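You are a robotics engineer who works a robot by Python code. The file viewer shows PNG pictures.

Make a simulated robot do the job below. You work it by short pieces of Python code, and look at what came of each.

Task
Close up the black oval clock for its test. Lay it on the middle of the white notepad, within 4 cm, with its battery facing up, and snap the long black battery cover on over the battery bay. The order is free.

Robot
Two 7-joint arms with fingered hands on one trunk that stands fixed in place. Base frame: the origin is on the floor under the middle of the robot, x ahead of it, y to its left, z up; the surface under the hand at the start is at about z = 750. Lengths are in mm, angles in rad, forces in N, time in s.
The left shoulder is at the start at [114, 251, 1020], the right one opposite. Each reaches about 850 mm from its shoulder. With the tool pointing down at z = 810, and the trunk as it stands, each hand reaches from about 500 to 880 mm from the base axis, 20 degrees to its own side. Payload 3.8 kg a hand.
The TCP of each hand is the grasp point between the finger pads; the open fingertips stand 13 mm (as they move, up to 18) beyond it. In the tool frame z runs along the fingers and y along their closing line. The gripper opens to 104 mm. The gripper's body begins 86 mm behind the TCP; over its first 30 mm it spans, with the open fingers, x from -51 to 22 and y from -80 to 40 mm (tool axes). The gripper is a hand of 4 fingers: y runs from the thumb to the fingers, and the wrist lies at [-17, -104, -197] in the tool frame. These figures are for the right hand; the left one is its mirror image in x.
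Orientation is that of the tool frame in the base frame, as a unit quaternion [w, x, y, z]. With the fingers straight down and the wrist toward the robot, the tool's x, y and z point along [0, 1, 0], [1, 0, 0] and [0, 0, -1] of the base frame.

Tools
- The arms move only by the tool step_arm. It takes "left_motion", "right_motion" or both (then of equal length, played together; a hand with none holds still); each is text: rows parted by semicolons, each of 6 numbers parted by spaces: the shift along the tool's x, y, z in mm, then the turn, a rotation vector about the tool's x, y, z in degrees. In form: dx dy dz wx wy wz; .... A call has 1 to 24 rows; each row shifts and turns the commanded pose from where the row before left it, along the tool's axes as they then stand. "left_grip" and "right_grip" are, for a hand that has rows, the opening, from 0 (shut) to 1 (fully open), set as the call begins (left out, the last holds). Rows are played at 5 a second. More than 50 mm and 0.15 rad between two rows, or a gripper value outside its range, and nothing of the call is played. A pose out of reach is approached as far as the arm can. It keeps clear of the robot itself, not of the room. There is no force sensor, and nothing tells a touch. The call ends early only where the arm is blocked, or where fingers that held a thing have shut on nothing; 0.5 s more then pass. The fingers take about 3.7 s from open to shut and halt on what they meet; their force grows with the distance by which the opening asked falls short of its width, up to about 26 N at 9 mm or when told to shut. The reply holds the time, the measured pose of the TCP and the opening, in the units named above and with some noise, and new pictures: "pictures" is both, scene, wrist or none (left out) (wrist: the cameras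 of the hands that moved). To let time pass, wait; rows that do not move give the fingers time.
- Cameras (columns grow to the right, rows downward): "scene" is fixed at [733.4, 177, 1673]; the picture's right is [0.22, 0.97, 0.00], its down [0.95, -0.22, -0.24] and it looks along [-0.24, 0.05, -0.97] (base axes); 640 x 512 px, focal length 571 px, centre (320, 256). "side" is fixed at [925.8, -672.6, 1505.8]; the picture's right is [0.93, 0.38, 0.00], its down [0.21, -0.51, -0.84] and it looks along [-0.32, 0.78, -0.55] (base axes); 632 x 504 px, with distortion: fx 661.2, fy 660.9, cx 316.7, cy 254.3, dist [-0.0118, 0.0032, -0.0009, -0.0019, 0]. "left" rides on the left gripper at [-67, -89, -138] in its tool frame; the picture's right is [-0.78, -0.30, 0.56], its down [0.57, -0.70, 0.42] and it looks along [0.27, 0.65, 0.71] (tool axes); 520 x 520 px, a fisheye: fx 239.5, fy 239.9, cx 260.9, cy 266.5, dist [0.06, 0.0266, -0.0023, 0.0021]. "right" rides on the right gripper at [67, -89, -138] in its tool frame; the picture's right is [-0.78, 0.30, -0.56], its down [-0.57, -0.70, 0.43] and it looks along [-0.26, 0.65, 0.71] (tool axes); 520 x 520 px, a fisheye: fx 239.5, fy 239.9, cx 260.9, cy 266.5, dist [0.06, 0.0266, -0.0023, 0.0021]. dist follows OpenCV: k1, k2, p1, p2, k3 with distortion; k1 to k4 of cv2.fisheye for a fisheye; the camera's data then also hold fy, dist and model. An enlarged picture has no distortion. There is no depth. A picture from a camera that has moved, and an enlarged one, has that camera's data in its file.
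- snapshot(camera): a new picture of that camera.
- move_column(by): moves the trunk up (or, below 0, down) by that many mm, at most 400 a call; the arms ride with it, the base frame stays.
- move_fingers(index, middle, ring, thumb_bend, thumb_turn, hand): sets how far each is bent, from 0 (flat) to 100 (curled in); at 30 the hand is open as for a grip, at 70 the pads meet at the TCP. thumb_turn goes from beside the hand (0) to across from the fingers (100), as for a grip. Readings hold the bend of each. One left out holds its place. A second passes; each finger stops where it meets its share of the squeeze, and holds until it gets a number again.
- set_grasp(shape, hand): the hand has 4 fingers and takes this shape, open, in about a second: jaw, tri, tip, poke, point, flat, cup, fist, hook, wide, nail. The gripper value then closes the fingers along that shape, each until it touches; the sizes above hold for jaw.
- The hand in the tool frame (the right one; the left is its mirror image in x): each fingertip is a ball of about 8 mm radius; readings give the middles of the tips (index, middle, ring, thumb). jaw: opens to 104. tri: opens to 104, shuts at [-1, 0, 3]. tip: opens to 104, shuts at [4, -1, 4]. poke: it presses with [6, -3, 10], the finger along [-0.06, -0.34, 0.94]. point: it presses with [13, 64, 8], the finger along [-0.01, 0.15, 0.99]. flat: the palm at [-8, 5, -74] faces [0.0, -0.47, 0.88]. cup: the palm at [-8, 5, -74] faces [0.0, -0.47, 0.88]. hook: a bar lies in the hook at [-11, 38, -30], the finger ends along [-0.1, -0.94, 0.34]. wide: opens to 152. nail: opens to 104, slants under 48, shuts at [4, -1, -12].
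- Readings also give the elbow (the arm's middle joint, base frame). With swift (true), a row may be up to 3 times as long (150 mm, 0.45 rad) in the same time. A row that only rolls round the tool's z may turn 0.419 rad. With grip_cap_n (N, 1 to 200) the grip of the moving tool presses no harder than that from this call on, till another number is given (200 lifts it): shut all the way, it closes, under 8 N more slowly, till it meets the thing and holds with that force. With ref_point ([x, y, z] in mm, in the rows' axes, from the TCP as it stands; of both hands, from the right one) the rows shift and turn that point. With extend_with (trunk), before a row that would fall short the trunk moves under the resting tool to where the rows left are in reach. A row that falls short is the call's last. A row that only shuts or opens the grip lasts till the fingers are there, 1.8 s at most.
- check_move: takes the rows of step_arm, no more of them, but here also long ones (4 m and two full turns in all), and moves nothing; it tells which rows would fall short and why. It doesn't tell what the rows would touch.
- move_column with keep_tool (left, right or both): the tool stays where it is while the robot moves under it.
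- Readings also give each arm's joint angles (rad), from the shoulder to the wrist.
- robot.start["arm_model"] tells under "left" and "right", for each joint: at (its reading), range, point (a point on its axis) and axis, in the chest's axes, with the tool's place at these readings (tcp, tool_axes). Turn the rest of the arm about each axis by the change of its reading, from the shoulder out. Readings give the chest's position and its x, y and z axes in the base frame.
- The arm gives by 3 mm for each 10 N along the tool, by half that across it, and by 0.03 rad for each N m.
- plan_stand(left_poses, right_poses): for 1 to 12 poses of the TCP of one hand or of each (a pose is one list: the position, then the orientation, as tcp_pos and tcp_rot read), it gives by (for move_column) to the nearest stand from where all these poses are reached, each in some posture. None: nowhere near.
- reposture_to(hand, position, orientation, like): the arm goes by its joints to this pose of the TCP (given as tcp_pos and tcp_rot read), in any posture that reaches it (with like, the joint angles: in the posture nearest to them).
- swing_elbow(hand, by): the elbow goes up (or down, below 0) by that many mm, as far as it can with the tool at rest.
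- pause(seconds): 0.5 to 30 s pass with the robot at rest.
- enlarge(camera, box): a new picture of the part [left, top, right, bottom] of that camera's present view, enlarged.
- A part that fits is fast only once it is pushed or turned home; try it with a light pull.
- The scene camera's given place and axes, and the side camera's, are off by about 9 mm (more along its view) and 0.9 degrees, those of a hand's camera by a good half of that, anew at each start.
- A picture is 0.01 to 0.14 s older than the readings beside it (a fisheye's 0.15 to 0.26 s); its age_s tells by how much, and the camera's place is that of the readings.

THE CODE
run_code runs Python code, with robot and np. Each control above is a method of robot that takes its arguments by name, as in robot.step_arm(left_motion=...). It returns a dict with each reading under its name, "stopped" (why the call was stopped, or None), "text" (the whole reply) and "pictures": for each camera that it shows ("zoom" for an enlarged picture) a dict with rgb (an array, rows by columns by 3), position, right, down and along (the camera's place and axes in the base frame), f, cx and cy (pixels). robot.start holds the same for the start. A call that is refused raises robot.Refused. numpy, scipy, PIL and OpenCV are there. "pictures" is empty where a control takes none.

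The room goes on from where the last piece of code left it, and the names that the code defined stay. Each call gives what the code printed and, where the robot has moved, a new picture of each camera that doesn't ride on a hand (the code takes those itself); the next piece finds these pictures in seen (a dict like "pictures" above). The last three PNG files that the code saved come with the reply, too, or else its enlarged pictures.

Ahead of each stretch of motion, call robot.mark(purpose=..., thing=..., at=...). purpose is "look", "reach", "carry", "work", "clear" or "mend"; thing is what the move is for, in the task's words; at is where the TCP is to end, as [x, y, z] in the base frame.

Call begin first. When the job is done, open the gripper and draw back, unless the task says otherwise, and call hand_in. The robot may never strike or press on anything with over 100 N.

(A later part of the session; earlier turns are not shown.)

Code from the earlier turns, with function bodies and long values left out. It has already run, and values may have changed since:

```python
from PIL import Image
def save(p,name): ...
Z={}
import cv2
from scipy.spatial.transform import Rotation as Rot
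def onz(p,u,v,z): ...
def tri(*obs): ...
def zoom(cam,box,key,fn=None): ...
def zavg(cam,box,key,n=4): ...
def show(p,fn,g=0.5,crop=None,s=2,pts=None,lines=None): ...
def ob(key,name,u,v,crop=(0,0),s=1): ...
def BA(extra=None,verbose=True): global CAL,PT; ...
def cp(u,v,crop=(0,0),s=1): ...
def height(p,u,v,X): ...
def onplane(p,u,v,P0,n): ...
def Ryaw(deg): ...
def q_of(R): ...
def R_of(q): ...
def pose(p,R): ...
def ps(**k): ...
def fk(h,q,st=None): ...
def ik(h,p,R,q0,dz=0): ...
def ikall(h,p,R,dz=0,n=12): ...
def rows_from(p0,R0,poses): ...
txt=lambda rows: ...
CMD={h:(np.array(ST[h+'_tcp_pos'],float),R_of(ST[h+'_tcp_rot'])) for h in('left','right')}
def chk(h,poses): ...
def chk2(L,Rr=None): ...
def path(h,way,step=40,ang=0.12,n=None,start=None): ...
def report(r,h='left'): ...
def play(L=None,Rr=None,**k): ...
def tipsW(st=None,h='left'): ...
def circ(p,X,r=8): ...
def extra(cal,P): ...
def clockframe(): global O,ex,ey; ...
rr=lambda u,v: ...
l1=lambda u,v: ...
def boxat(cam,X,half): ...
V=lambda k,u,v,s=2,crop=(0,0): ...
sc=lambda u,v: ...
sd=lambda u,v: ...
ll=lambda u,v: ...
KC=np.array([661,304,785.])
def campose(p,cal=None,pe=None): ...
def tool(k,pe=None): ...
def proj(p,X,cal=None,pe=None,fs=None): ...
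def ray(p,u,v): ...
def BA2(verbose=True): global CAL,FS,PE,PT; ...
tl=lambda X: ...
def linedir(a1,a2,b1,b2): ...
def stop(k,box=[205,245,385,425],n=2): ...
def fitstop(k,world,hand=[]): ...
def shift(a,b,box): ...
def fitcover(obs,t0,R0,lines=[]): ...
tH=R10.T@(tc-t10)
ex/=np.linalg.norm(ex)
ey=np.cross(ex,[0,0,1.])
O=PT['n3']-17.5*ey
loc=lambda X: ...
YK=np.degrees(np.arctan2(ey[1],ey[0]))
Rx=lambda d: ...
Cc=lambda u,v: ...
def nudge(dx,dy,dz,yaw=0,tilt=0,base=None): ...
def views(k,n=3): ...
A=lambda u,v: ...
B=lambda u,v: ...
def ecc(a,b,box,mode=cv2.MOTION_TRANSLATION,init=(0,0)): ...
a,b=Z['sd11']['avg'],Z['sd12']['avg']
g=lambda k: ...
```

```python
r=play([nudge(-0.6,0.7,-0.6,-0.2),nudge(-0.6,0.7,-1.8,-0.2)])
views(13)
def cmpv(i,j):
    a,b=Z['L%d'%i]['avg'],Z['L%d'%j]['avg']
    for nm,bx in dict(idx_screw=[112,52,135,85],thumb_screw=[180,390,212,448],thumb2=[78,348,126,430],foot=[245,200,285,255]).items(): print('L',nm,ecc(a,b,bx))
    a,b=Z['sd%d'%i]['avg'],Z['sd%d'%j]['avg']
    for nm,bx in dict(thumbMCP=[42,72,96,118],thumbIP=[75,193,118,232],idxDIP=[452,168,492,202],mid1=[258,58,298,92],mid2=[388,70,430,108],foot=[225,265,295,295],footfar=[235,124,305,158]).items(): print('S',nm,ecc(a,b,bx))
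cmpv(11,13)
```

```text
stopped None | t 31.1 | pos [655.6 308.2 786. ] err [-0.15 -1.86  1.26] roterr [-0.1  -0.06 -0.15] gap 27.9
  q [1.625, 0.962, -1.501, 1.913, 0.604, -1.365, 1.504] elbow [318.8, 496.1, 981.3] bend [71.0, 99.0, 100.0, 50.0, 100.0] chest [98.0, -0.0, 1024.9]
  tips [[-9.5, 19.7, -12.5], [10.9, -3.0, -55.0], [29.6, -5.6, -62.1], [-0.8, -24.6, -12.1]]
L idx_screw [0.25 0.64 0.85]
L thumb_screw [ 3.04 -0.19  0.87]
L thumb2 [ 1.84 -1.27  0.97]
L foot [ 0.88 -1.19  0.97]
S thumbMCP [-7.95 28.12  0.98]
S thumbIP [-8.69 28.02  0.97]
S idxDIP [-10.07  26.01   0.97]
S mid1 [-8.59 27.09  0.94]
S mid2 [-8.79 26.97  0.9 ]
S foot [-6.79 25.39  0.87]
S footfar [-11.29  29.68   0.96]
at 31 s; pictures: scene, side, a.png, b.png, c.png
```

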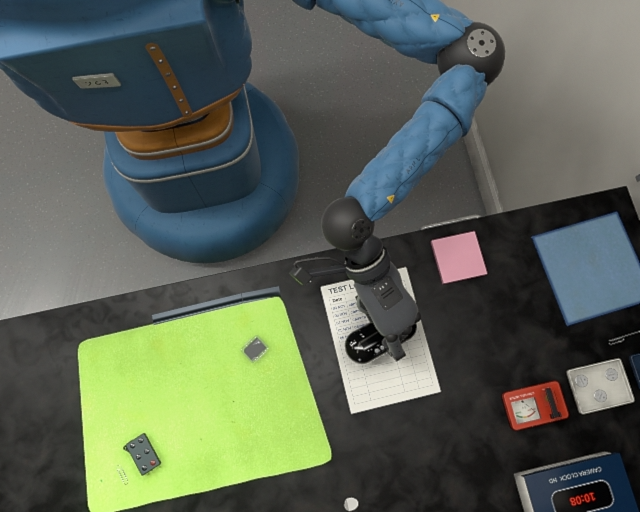

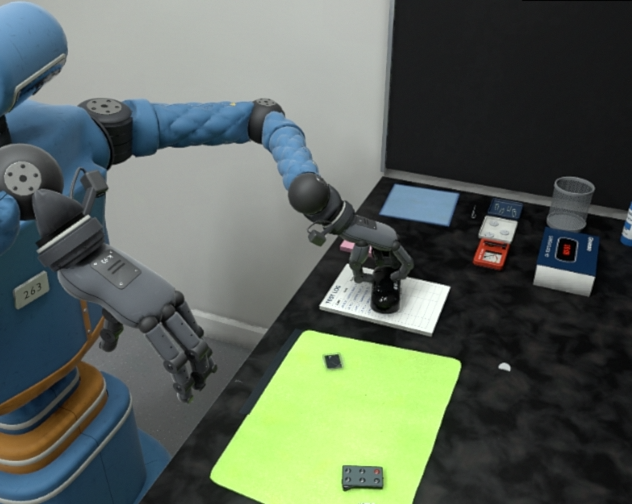

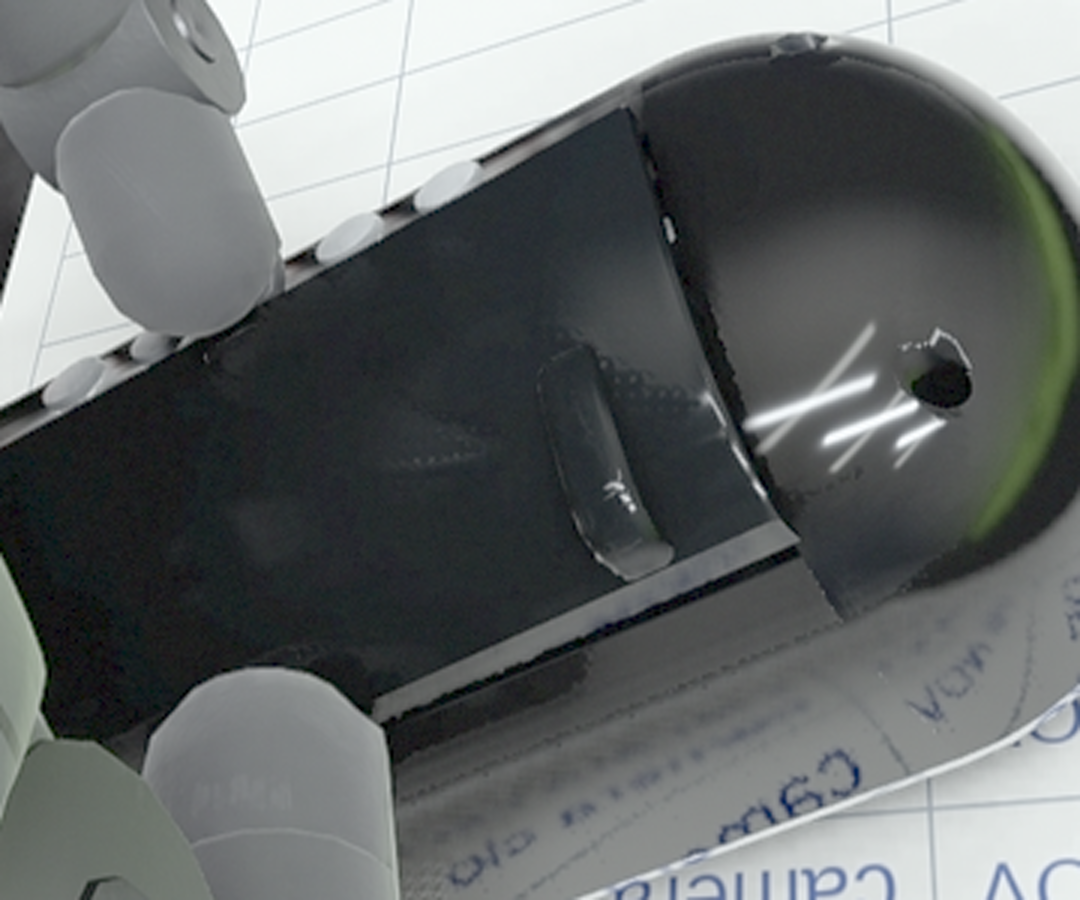

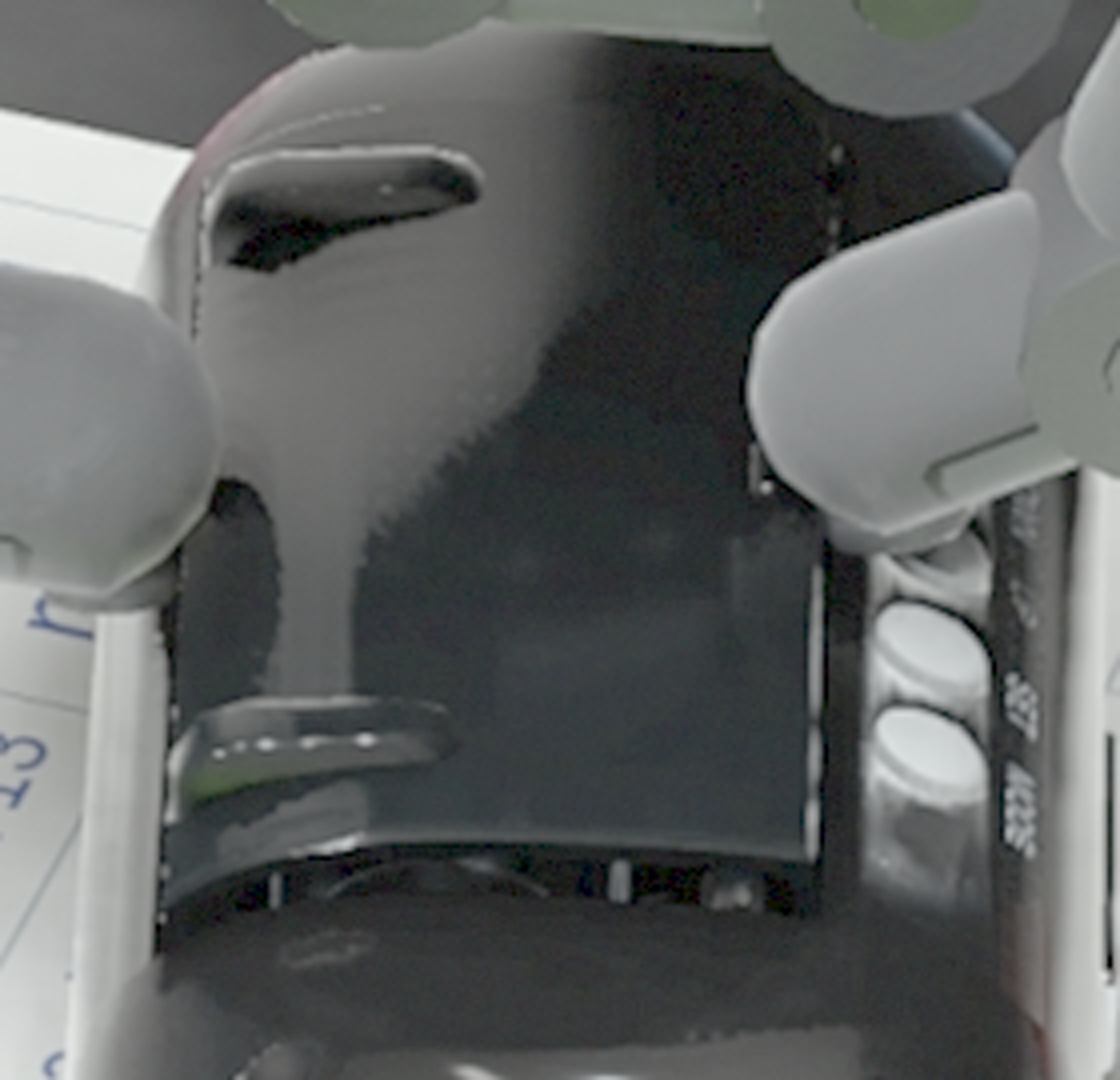

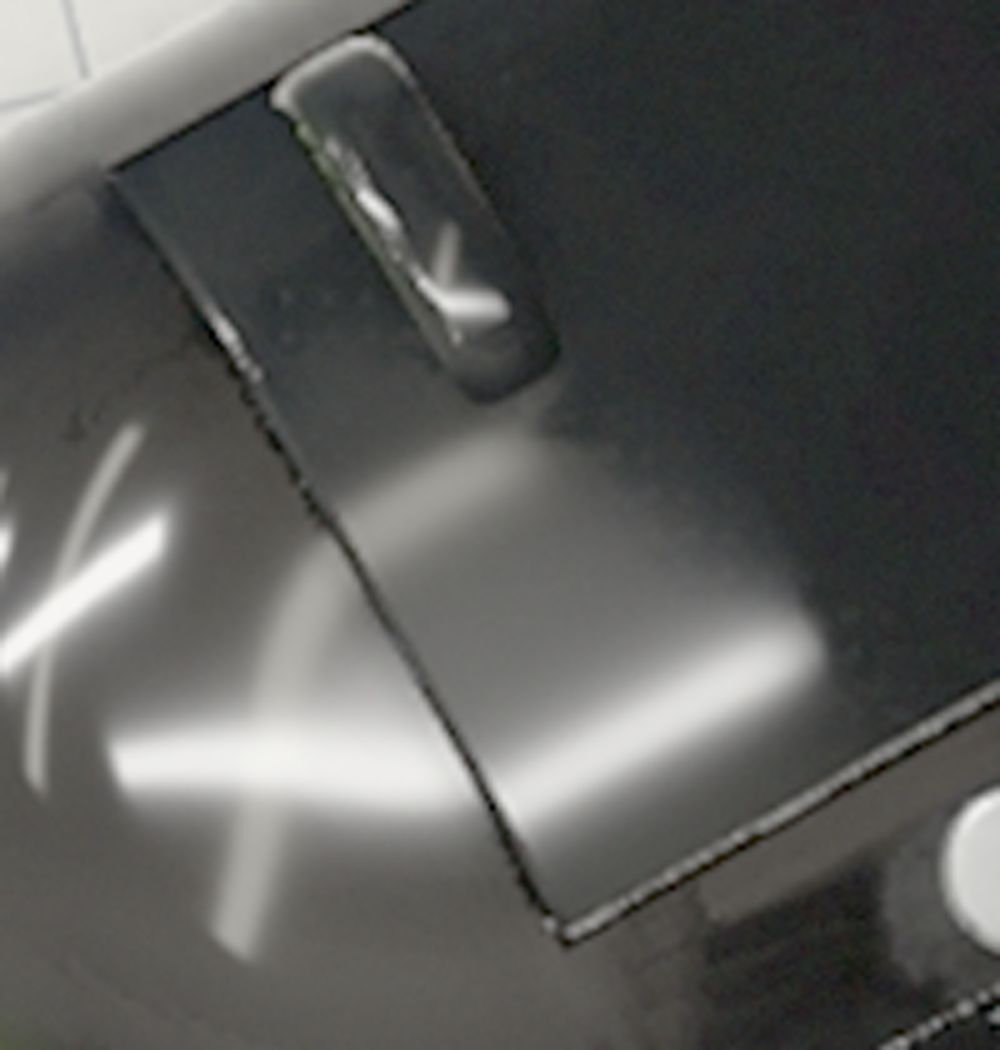

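```python
A=lambda u,v:V('sc13',u,v,5,(180,160)); B=lambda u,v:V('sd13',u,v,4,(170,120))
for nm,o in dict(cov_feet_top=[A(110,176),B(166,905)],cov_notch_top=[A(563,936),B(819,856)]).items():
    X,e=tri(*o); print(nm,loc(X),e)
print('far cover')
for uv in [(205,178),(380,106),(560,98),(832,115)]: print(loc(onplane(*B(*uv),O+36.3*ex,ex)))
print('nails',loc(onplane(*B(150,610),O-6*ex,ex)),loc(onplane(*B(870,555),O-4.5*ex,ex)))
for i in (12,13):
    print('clock shift scene',ecc(Z['sc11']['avg'],Z['sc%d'%i]['avg'],[150,243,176,268]),ecc(Z['sc11']['avg'],Z['sc%d'%i]['avg'],[232,392,258,416]),ecc(Z['sc11']['avg'],Z['sc%d'%i]['avg'],[365,318,402,352]),'pad',ecc(Z['sc11']['avg'],Z['sc%d'%i]['avg'],[50,70,170,130]))
    print('clock shift side',ecc(Z['sd11']['avg'],Z['sd%d'%i]['avg'],[222,376,252,404]),ecc(Z['sd11']['avg'],Z['sd%d'%i]['avg'],[380,386,408,414]),ecc(Z['sd11']['avg'],Z['sd%d'%i]['avg'],[386,290,456,340]))
show(Z['sd13'],'a.png',0.5,None,2)
```

```text
cov_feet_top [-37.26 -22.98 790.53] [0.01, 0.01]
cov_notch_top [-37.08  11.6  796.45] [0.02, 0.02]
far cover
[ 36.3  -23.43 787.68]
[ 36.3  -13.84 793.34]
[ 36.3   -3.79 794.64]
[ 36.3   11.48 794.62]
nails [ -6.   -24.92 787.62] [ -4.5   14.16 793.33]
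clock shift scene [0. 0. 1.] [ 0.   -0.02  1.  ] [-0.21 -0.31  0.99] pad [-0. -0.  1.]
clock shift side [0.01 0.02 1.  ] [0.01 0.   1.  ] [-0.   -0.05  0.98]
clock shift scene [1.06 1.72 0.99] [1.43 1.69 0.97] [0.88 1.09 0.98] pad [0. 0. 1.]
clock shift side [1.32 0.48 0.94] [ 1.32 -0.38  0.97] [ 0.91 -0.1   0.98]
at 31 s; pictures: a.png
```

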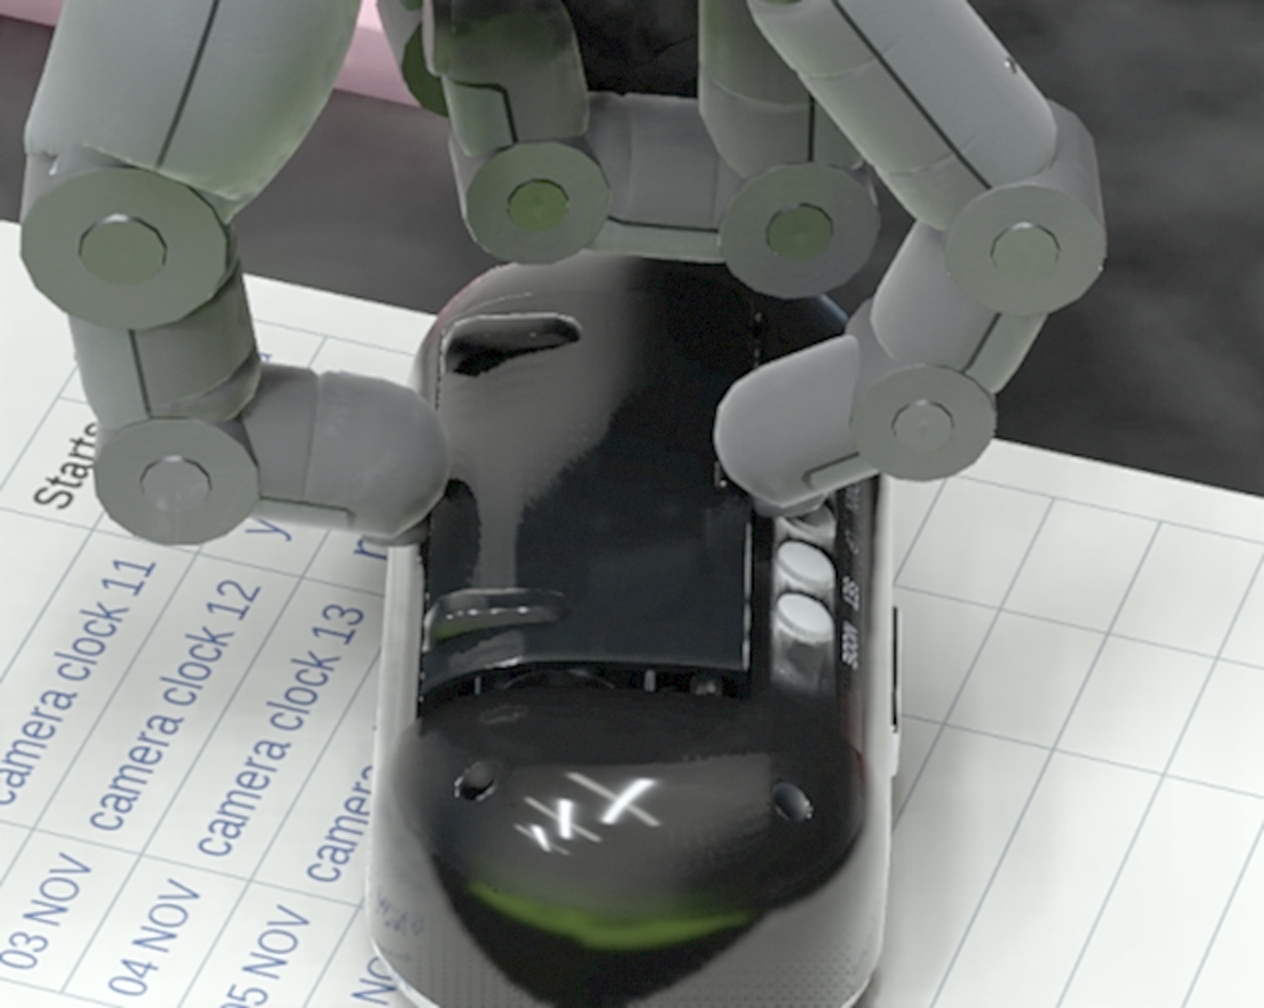

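```python
r=play([nudge(0.5,0.1,0,0),nudge(0.5,0.1,-0.8,0)])
views(14); cmpv(11,14)
def clockshift(i):
    print('clock shift scene',ecc(Z['sc11']['avg'],Z['sc%d'%i]['avg'],[150,243,176,268]),ecc(Z['sc11']['avg'],Z['sc%d'%i]['avg'],[232,392,258,416]),ecc(Z['sc11']['avg'],Z['sc%d'%i]['avg'],[365,318,402,352]),'foot',ecc(Z['sc11']['avg'],Z['sc%d'%i]['avg'],[240,168,300,245]))
clockshift(13); clockshift(14)
```

```text
stopped None | t 31.6 | pos [654.8 311.2 786.3] err [-0.9   0.63  2.36] roterr [-0.19  0.01 -0.25] gap 28.2
  q [1.623, 0.965, -1.499, 1.911, 0.606, -1.361, 1.503] elbow [315.3, 497.1, 981.0] bend [71.0, 99.0, 100.0, 50.0, 100.0] chest [97.9, -0.1, 1024.9]
  tips [[-9.5, 19.7, -12.5], [10.9, -3.0, -55.0], [29.6, -5.6, -62.1], [-0.9, -25.3, -13.4]]
L idx_screw [0.31 0.62 0.85]
L thumb_screw [ 3.91 -0.61  0.87]
L thumb2 [ 2.29 -1.87  0.96]
L foot [ 0.92 -2.81  0.98]
S thumbMCP [-6.69 26.21  0.97]
S thumbIP [-7.81 26.47  0.95]
S idxDIP [-9.34 24.43  0.92]
S mid1 [-7.59 25.44  0.93]
S mid2 [-8.13 25.42  0.91]
S foot [-5.42 26.58  0.91]
S footfar [-11.15  26.68   0.96]
clock shift scene [1.06 1.72 0.99] [1.43 1.69 0.97] [0.88 1.09 0.98] foot [-5.02 -0.14  0.9 ]
clock shift scene [1.33 1.37 0.98] [1.57 1.34 0.98] [1.09 0.71 0.98] foot [-1.83 -0.05  0.94]
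at 32 s; pictures: scene, side, a.png, b.png, c.png
```

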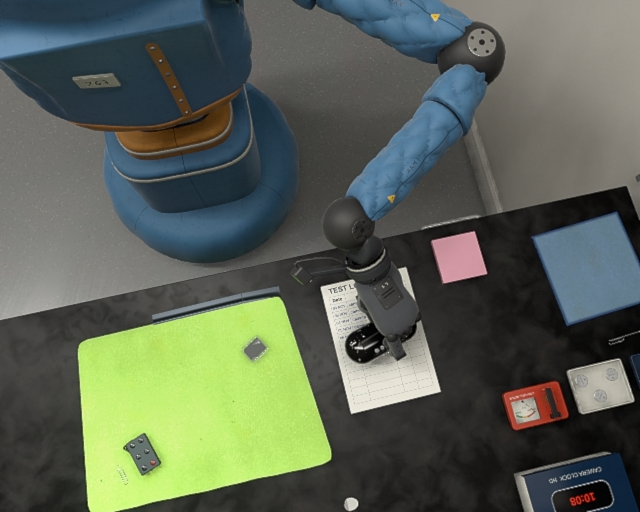

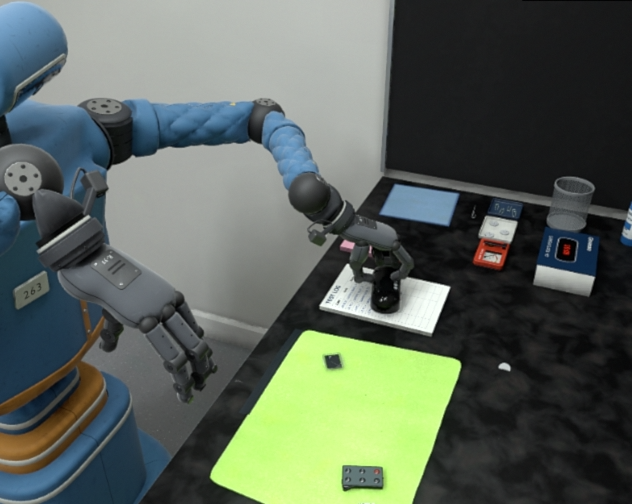

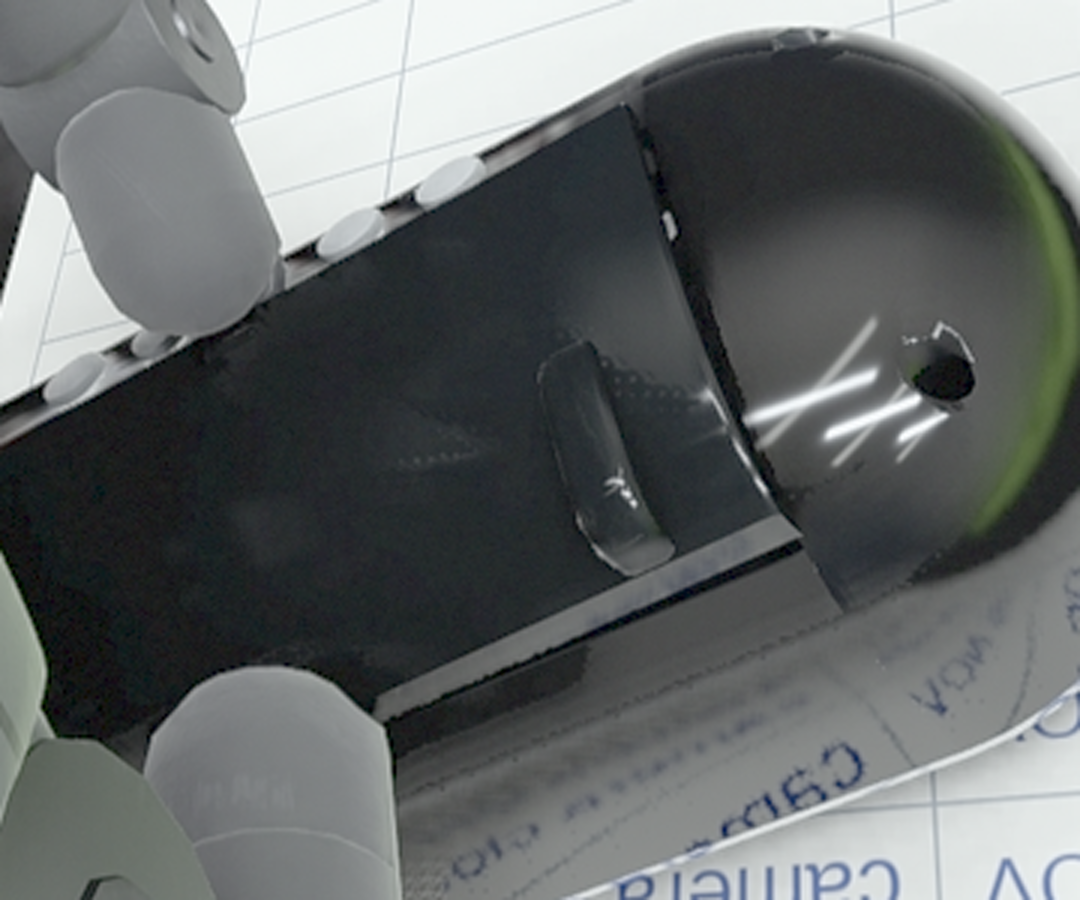

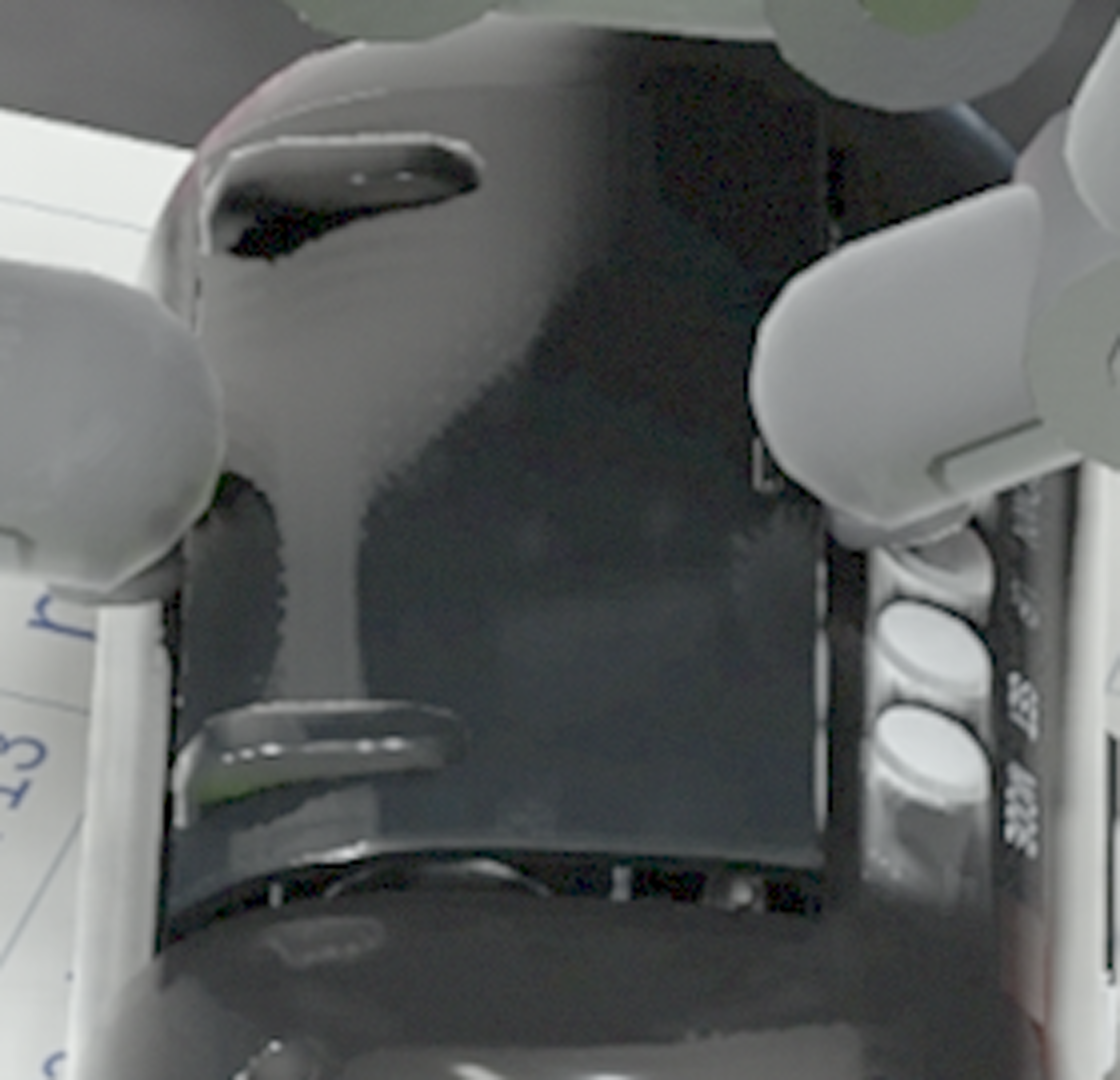

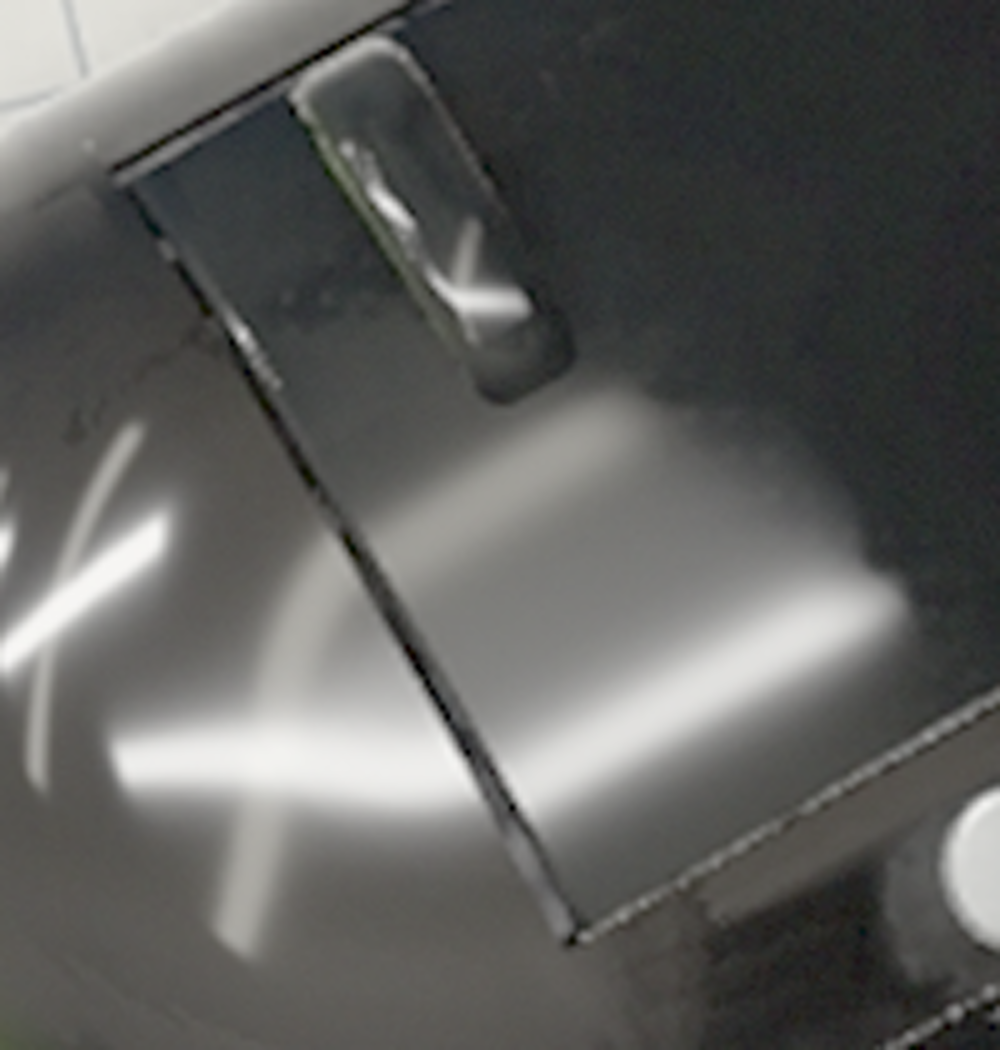

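```python
A=lambda u,v:V('sc14',u,v,5,(180,160)); B=lambda u,v:V('sd14',u,v,4,(170,120))
for nm,o in dict(cov_feet_top=[A(128,181),B(172,917)],cov_notch_top=[A(580,940),B(826,862)]).items():
    X,e=tri(*o); print(nm,loc(X),e)
for uv in [(205,172),(380,92),(560,86),(826,103)]: print(loc(onplane(*B(*uv),O+36.8*ex,ex)))
robot.mark(purpose='clear',thing='long black battery cover',at=[float(v) for v in CMD['left'][0]+[0,0,2]])
n1=nudge(0,0,0.8)
r=play([n1,n1,n1],left_grip=0.38)
views(15); clockshift(15)
```

```text
cov_feet_top [-36.59 -22.58 789.26] [0.06, 0.06]
cov_notch_top [-36.49  12.02 795.65] [0.0, 0.0]
[ 36.8  -23.45 787.75]
[ 36.8  -13.89 793.95]
[ 36.8   -3.83 795.12]
[ 36.8   11.11 795.07]
stopped None | t 33.3 | pos [655.9 310.3 785.5] err [ 0.2  -0.27  0.76] roterr [-0.2   0.01 -0.09] gap 38.8
  q [1.623, 0.963, -1.499, 1.908, 0.604, -1.361, 1.503] elbow [320.7, 501.2, 982.0] bend [66.0, 93.0, 95.0, 44.0, 100.0] chest [98.2, 0.1, 1024.8]
  tips [[-9.7, 26.8, -10.9], [10.8, -3.5, -46.6], [30.3, -7.1, -54.2], [-0.2, -28.7, -12.8]]
clock shift scene [1.2  1.43 0.98] [1.47 1.34 0.97] [0.91 0.7  0.98] foot [-3.51 -0.14  0.96]
at 33 s; pictures: scene, side, a.png, b.png, c.png
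```

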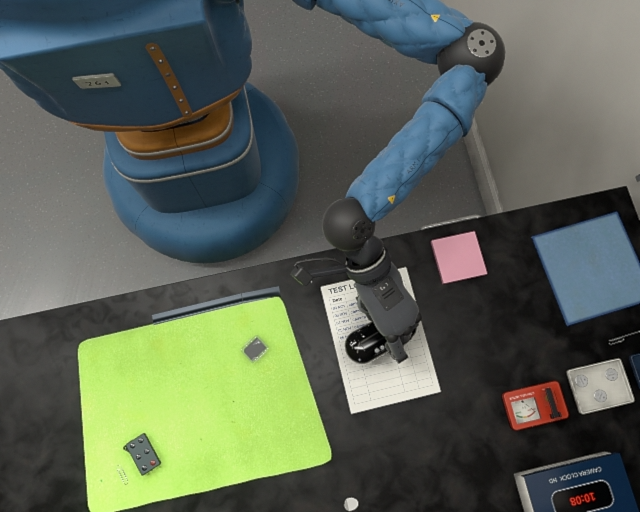

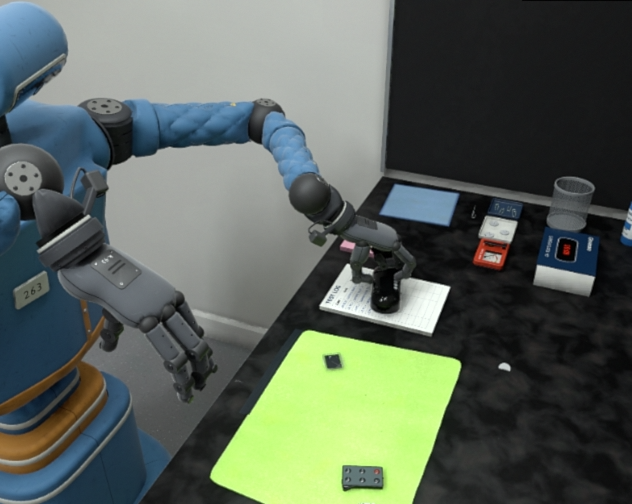

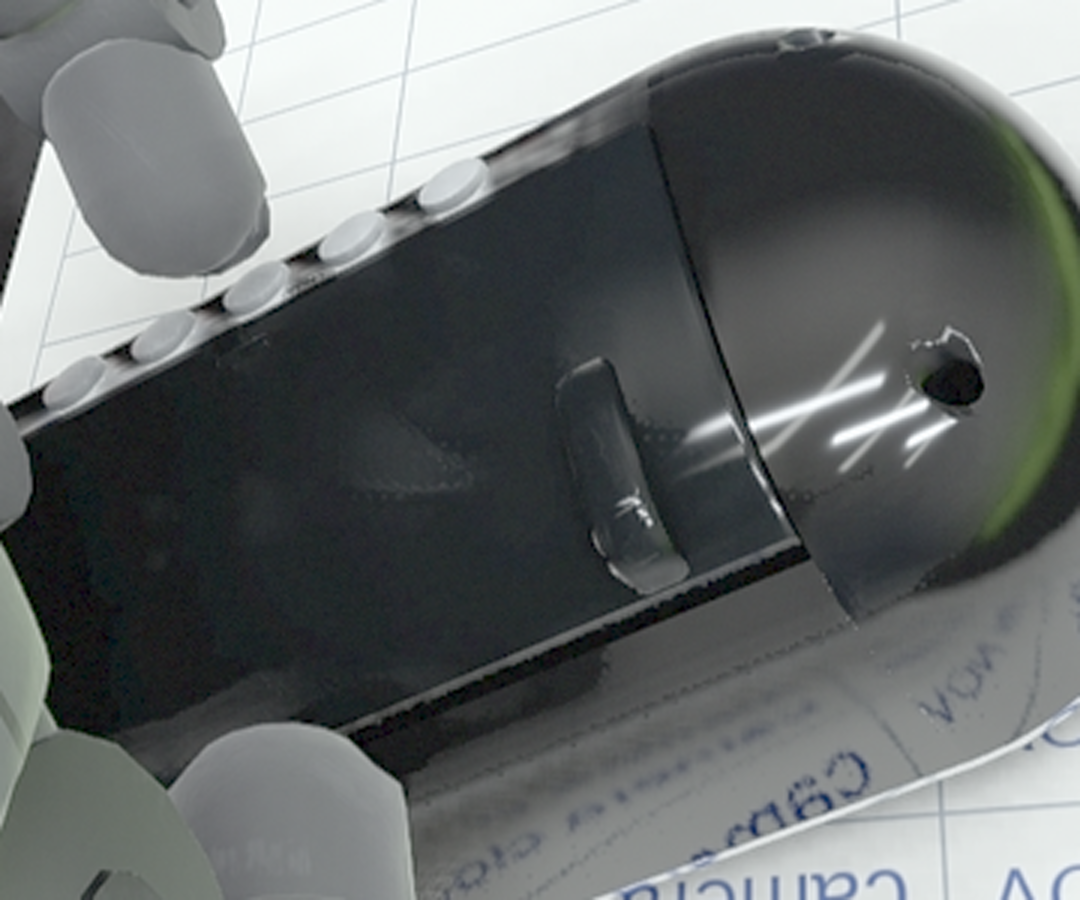

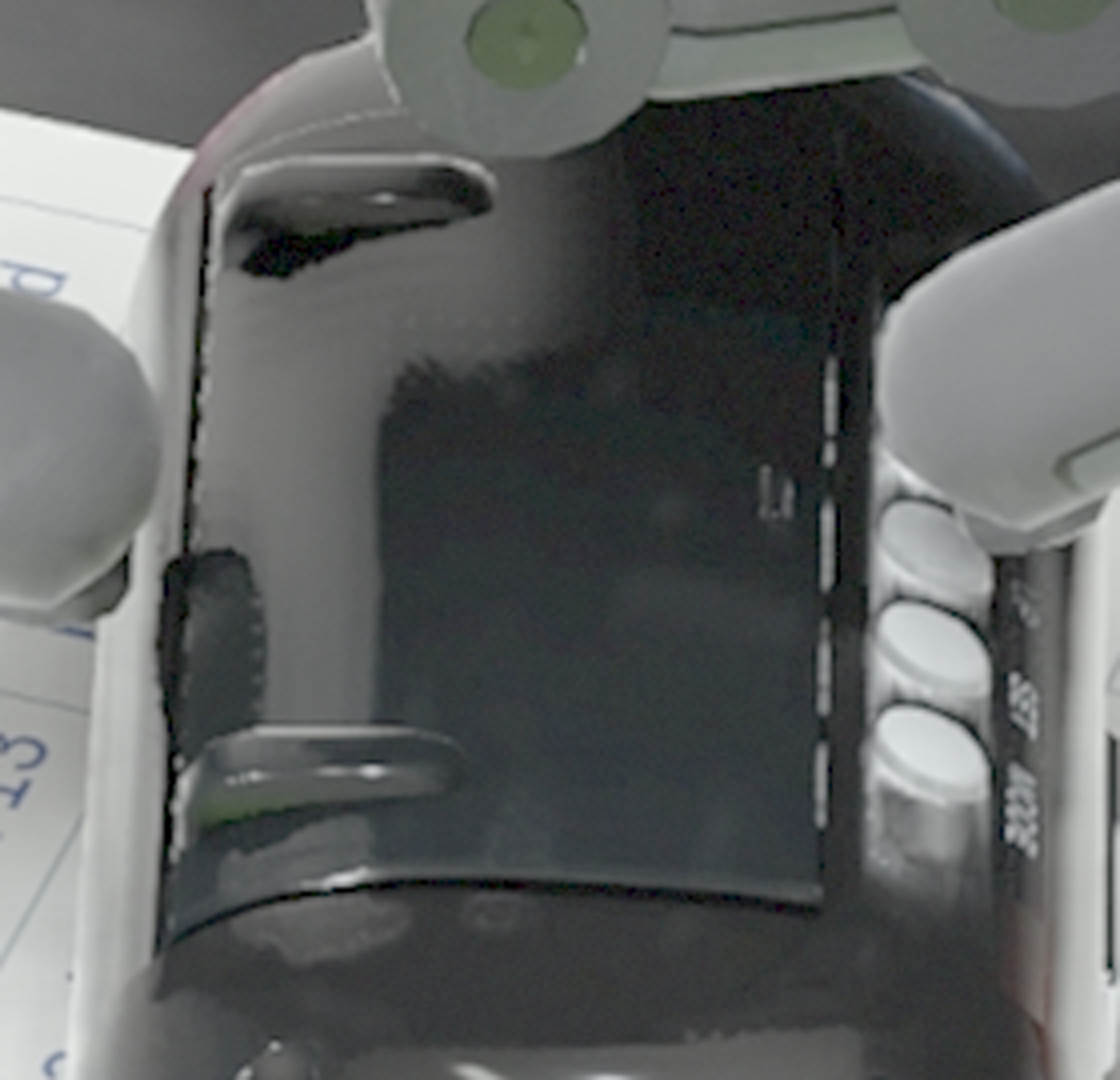

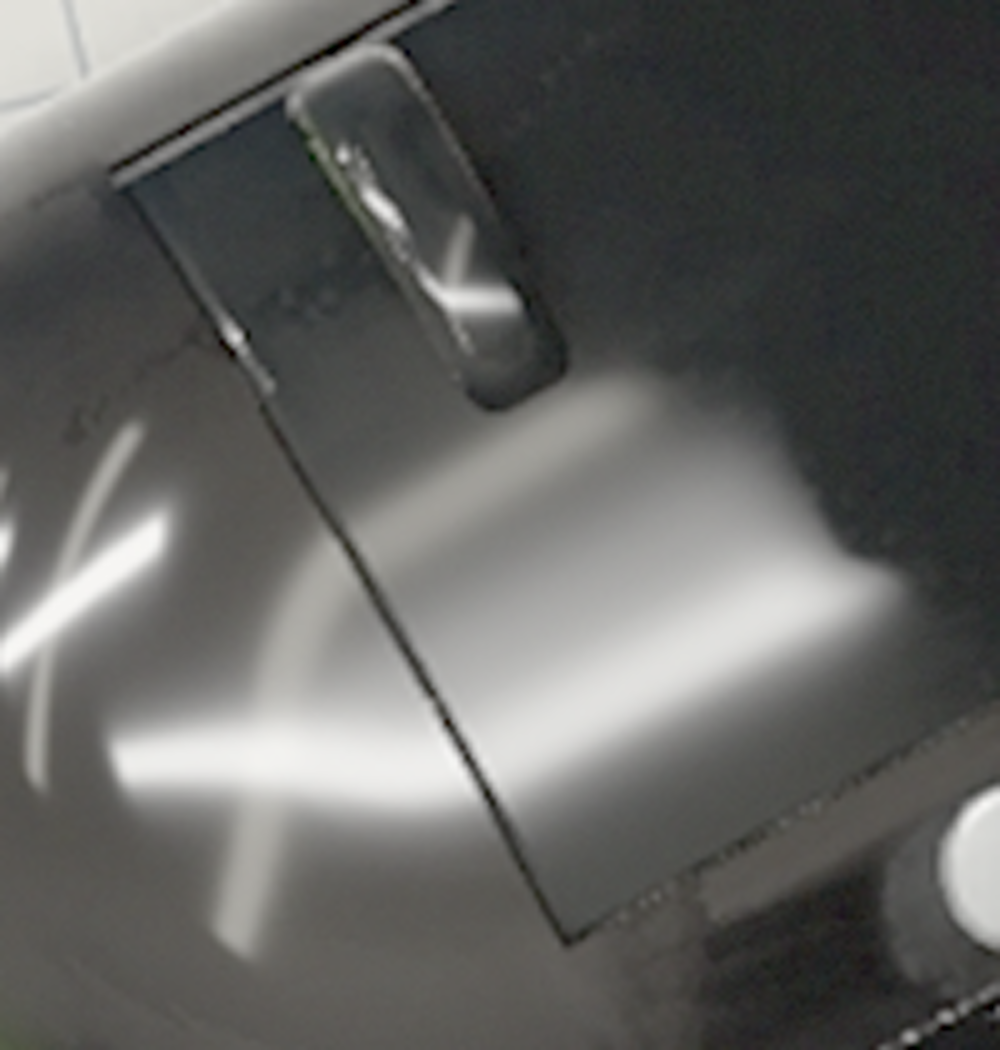

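```python
A=lambda u,v:V('sc15',u,v,5,(180,160)); B=lambda u,v:V('sd15',u,v,4,(170,120))
for nm,o in dict(cov_feet_top=[A(124,188),B(174,930)],cov_notch_top=[A(570,942),B(826,890)]).items():
    X,e=tri(*o); print(nm,loc(X),e)
YH=YK+8.4
Rp=Ryaw(YH)@Rx(-15)
PP=O-5*ey; PP[2]=794
Tp=PP-Rp@np.array([-6,-3,10.])+np.array([0.3,0.3,-1.2]); print(Tp,CMD['left'][0])
robot.mark(purpose='reach',thing='long black battery cover',at=[float(v) for v in Tp])
L=[nudge(0,0,8),(0.5*(Tp+[0,0,14]+nudge(0,0,14)[0]),Ryaw(YH)@Rx(-13)),(Tp+[0,0,14],Rp)]
c=chk2(L+[(Tp-[0,0,10],Rp)]); print(c)
if c.startswith('every'):
    r=play(L)
    r=robot.set_grasp(shape='poke',hand='left'); report(r)
    import time; time.sleep(1.0)
    p=stop(16,[215,235,375,395],1); show(p,'a.png',0.5,None,2)
    p=zavg('side',boxat('side',KC+[0,0,5],30),'sd16',1); show(p,'b.png',0.5,None,2,pts=[proj(p,PP)],lines=[circ(p,X) for X in tipsW()])
```

```text
cov_feet_top [-36.79 -22.45 788.55] [0.04, 0.04]
cov_notch_top [-36.7   12.   793.96] [0.14, 0.14]
[653.76 309.81 803.24] [655.7  310.57 784.74]
every row is in reach

stopped None | t 34.3 | pos [653.8 308.2 818.1] err [ 0.04 -1.61  0.86] roterr [-0.05 -0.06  0.22] gap 38.8
  q [1.662, 0.955, -1.485, 1.97, 0.557, -1.464, 1.503] elbow [320.7, 497.9, 993.4] bend [66.0, 93.0, 95.0, 44.0, 100.0] chest [98.1, 0.1, 1024.8]
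  tips [[-9.7, 26.8, -10.9], [10.8, -3.5, -46.6], [30.3, -7.1, -54.2], [-0.2, -28.7, -12.8]]
stopped None | t 35.9 | pos [653.8 308.2 817.8] err [ 0.04 -1.61  0.56] roterr [-0.05 -0.06  0.22] gap 0.1
  q [1.662, 0.955, -1.485, 1.97, 0.557, -1.464, 1.503] elbow [320.7, 497.9, 993.4] bend [73.0, 90.0, 93.0, 100.0, 84.0] chest [98.2, 0.1, 1024.8]
  tips [[-5.3, -5.6, 0.8], [11.4, -2.9, -40.2], [30.0, -7.5, -51.3], [-18.2, 2.1, -34.1]]
at 36 s; pictures: scene, side, a.png, b.png
```

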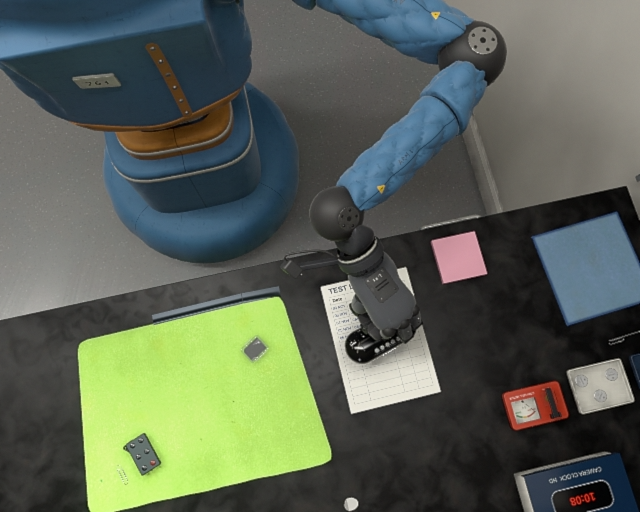

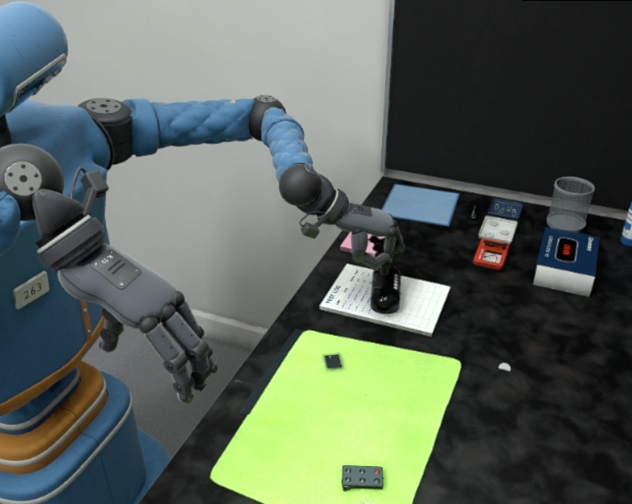

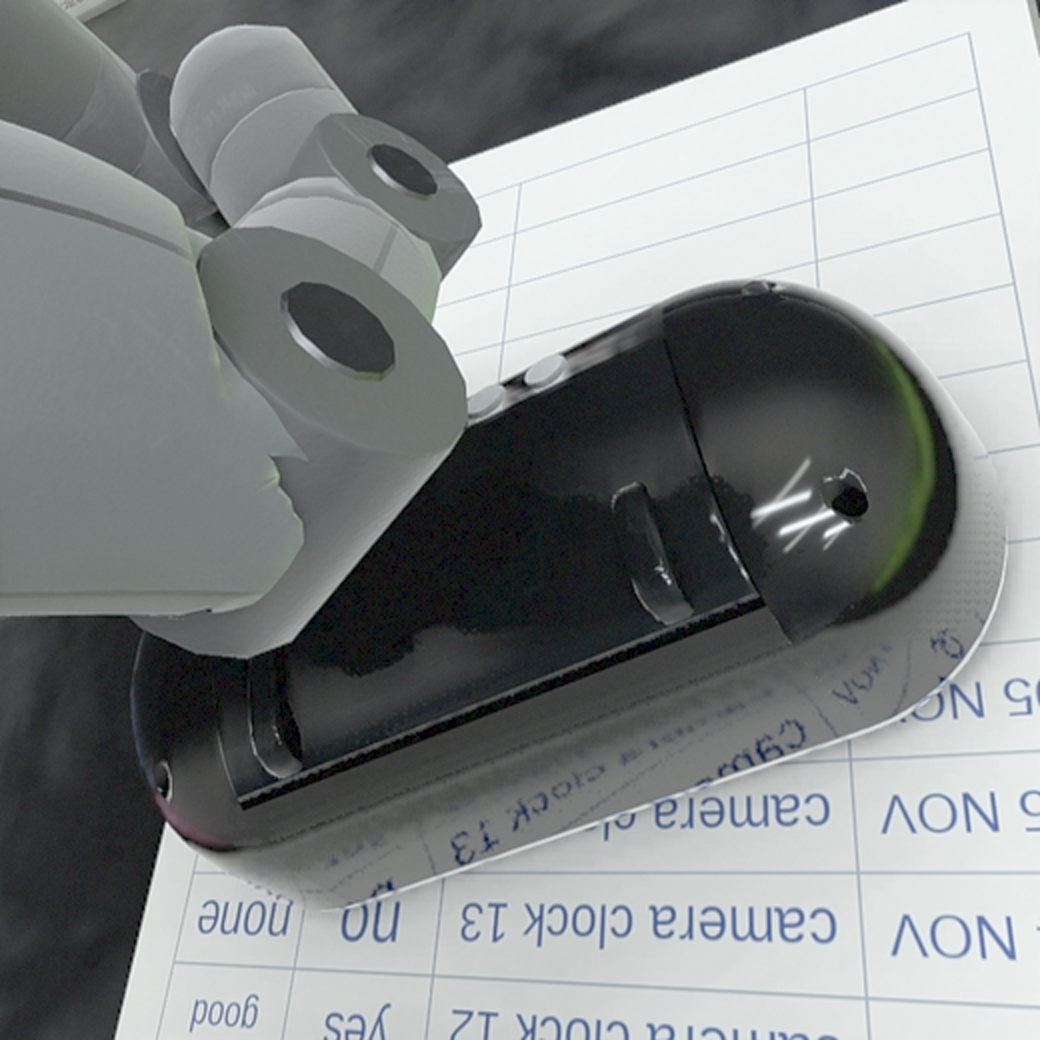

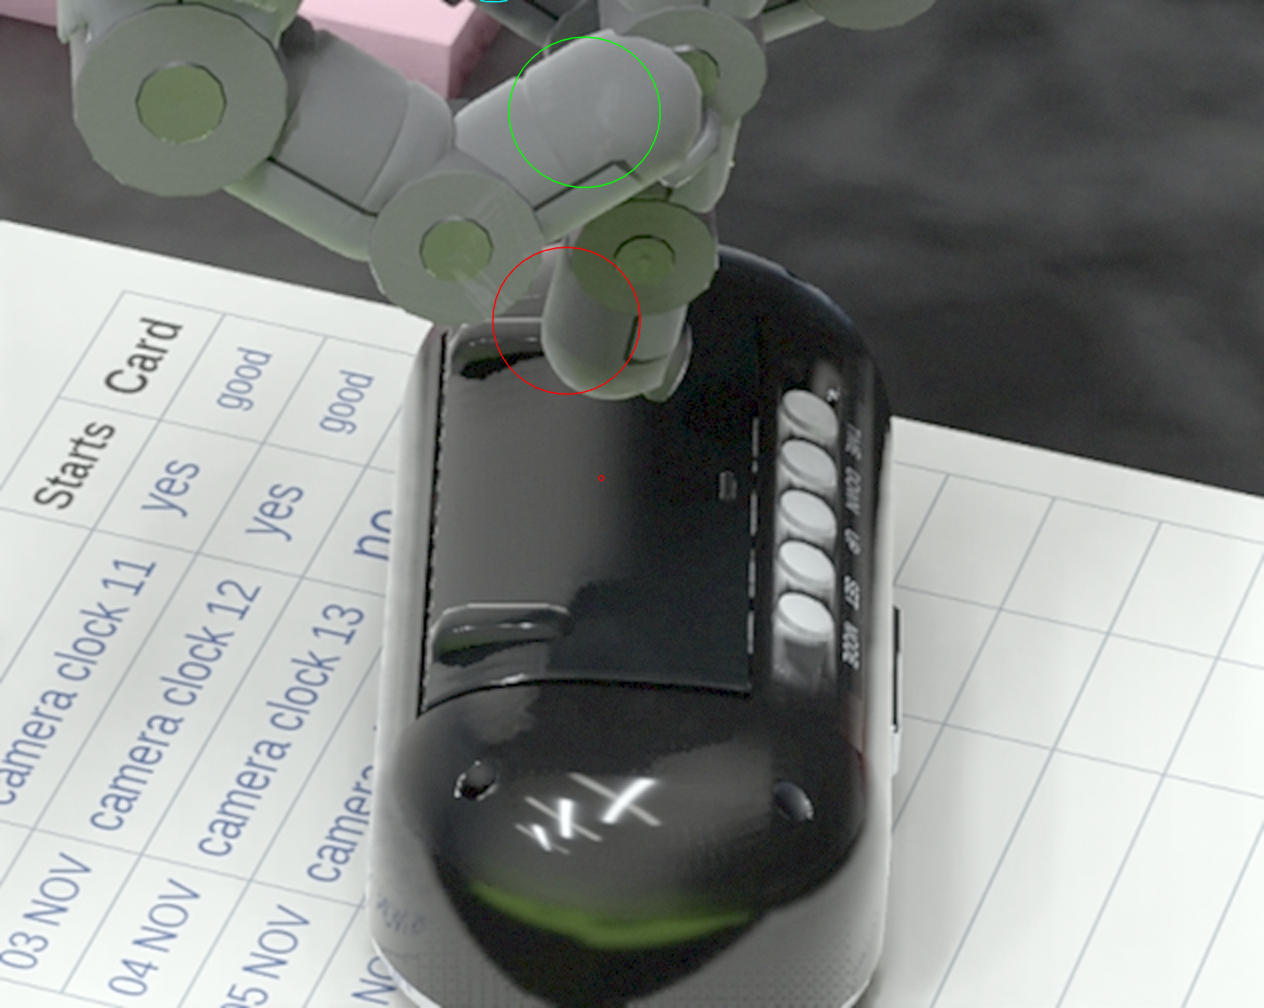

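```python
P0=CMD['left'][0].copy()
dn=lambda d:(P0-1.0*ey+[0,0,-d],Rp)
robot.mark(purpose='work',thing='long black battery cover',at=[float(v) for v in dn(19)[0]])
r=play([dn(7),dn(11),dn(14),dn(17),dn(19)])
views(17); clockshift(17)
print(ecc(Z['sd15']['avg'],Z['sd17']['avg'],[215,298,290,332]),ecc(Z['sd16']['avg'],Z['sd17']['avg'],[300,110,345,150]))
show(Z['sd17'],'a.png',0.5,None,2)
```

```text
stopped None | t 37.4 | pos [651.3 308.5 799.5] err [-1.5  -1.03  1.26] roterr [-0.1  -0.17  0.15] gap 0.1
  q [1.658, 0.958, -1.534, 1.97, 0.529, -1.436, 1.543] elbow [322.5, 496.9, 985.9] bend [73.0, 93.0, 95.0, 100.0, 92.0] chest [99.1, -0.1, 1023.2]
  tips [[-6.2, -2.8, 0.5], [10.0, -3.3, -45.6], [29.6, -7.2, -54.0], [-12.5, -6.9, -39.1]]
clock shift scene [ -0.43 -39.08   0.45] [-2.93 33.41  0.67] [-16.88  34.2    0.56] foot [-36.29  19.79   0.22]
[ 22.82 -19.96   0.42] [-41.35  13.22   0.48]
at 38 s; pictures: scene, side, b.png, c.png, a.png
```

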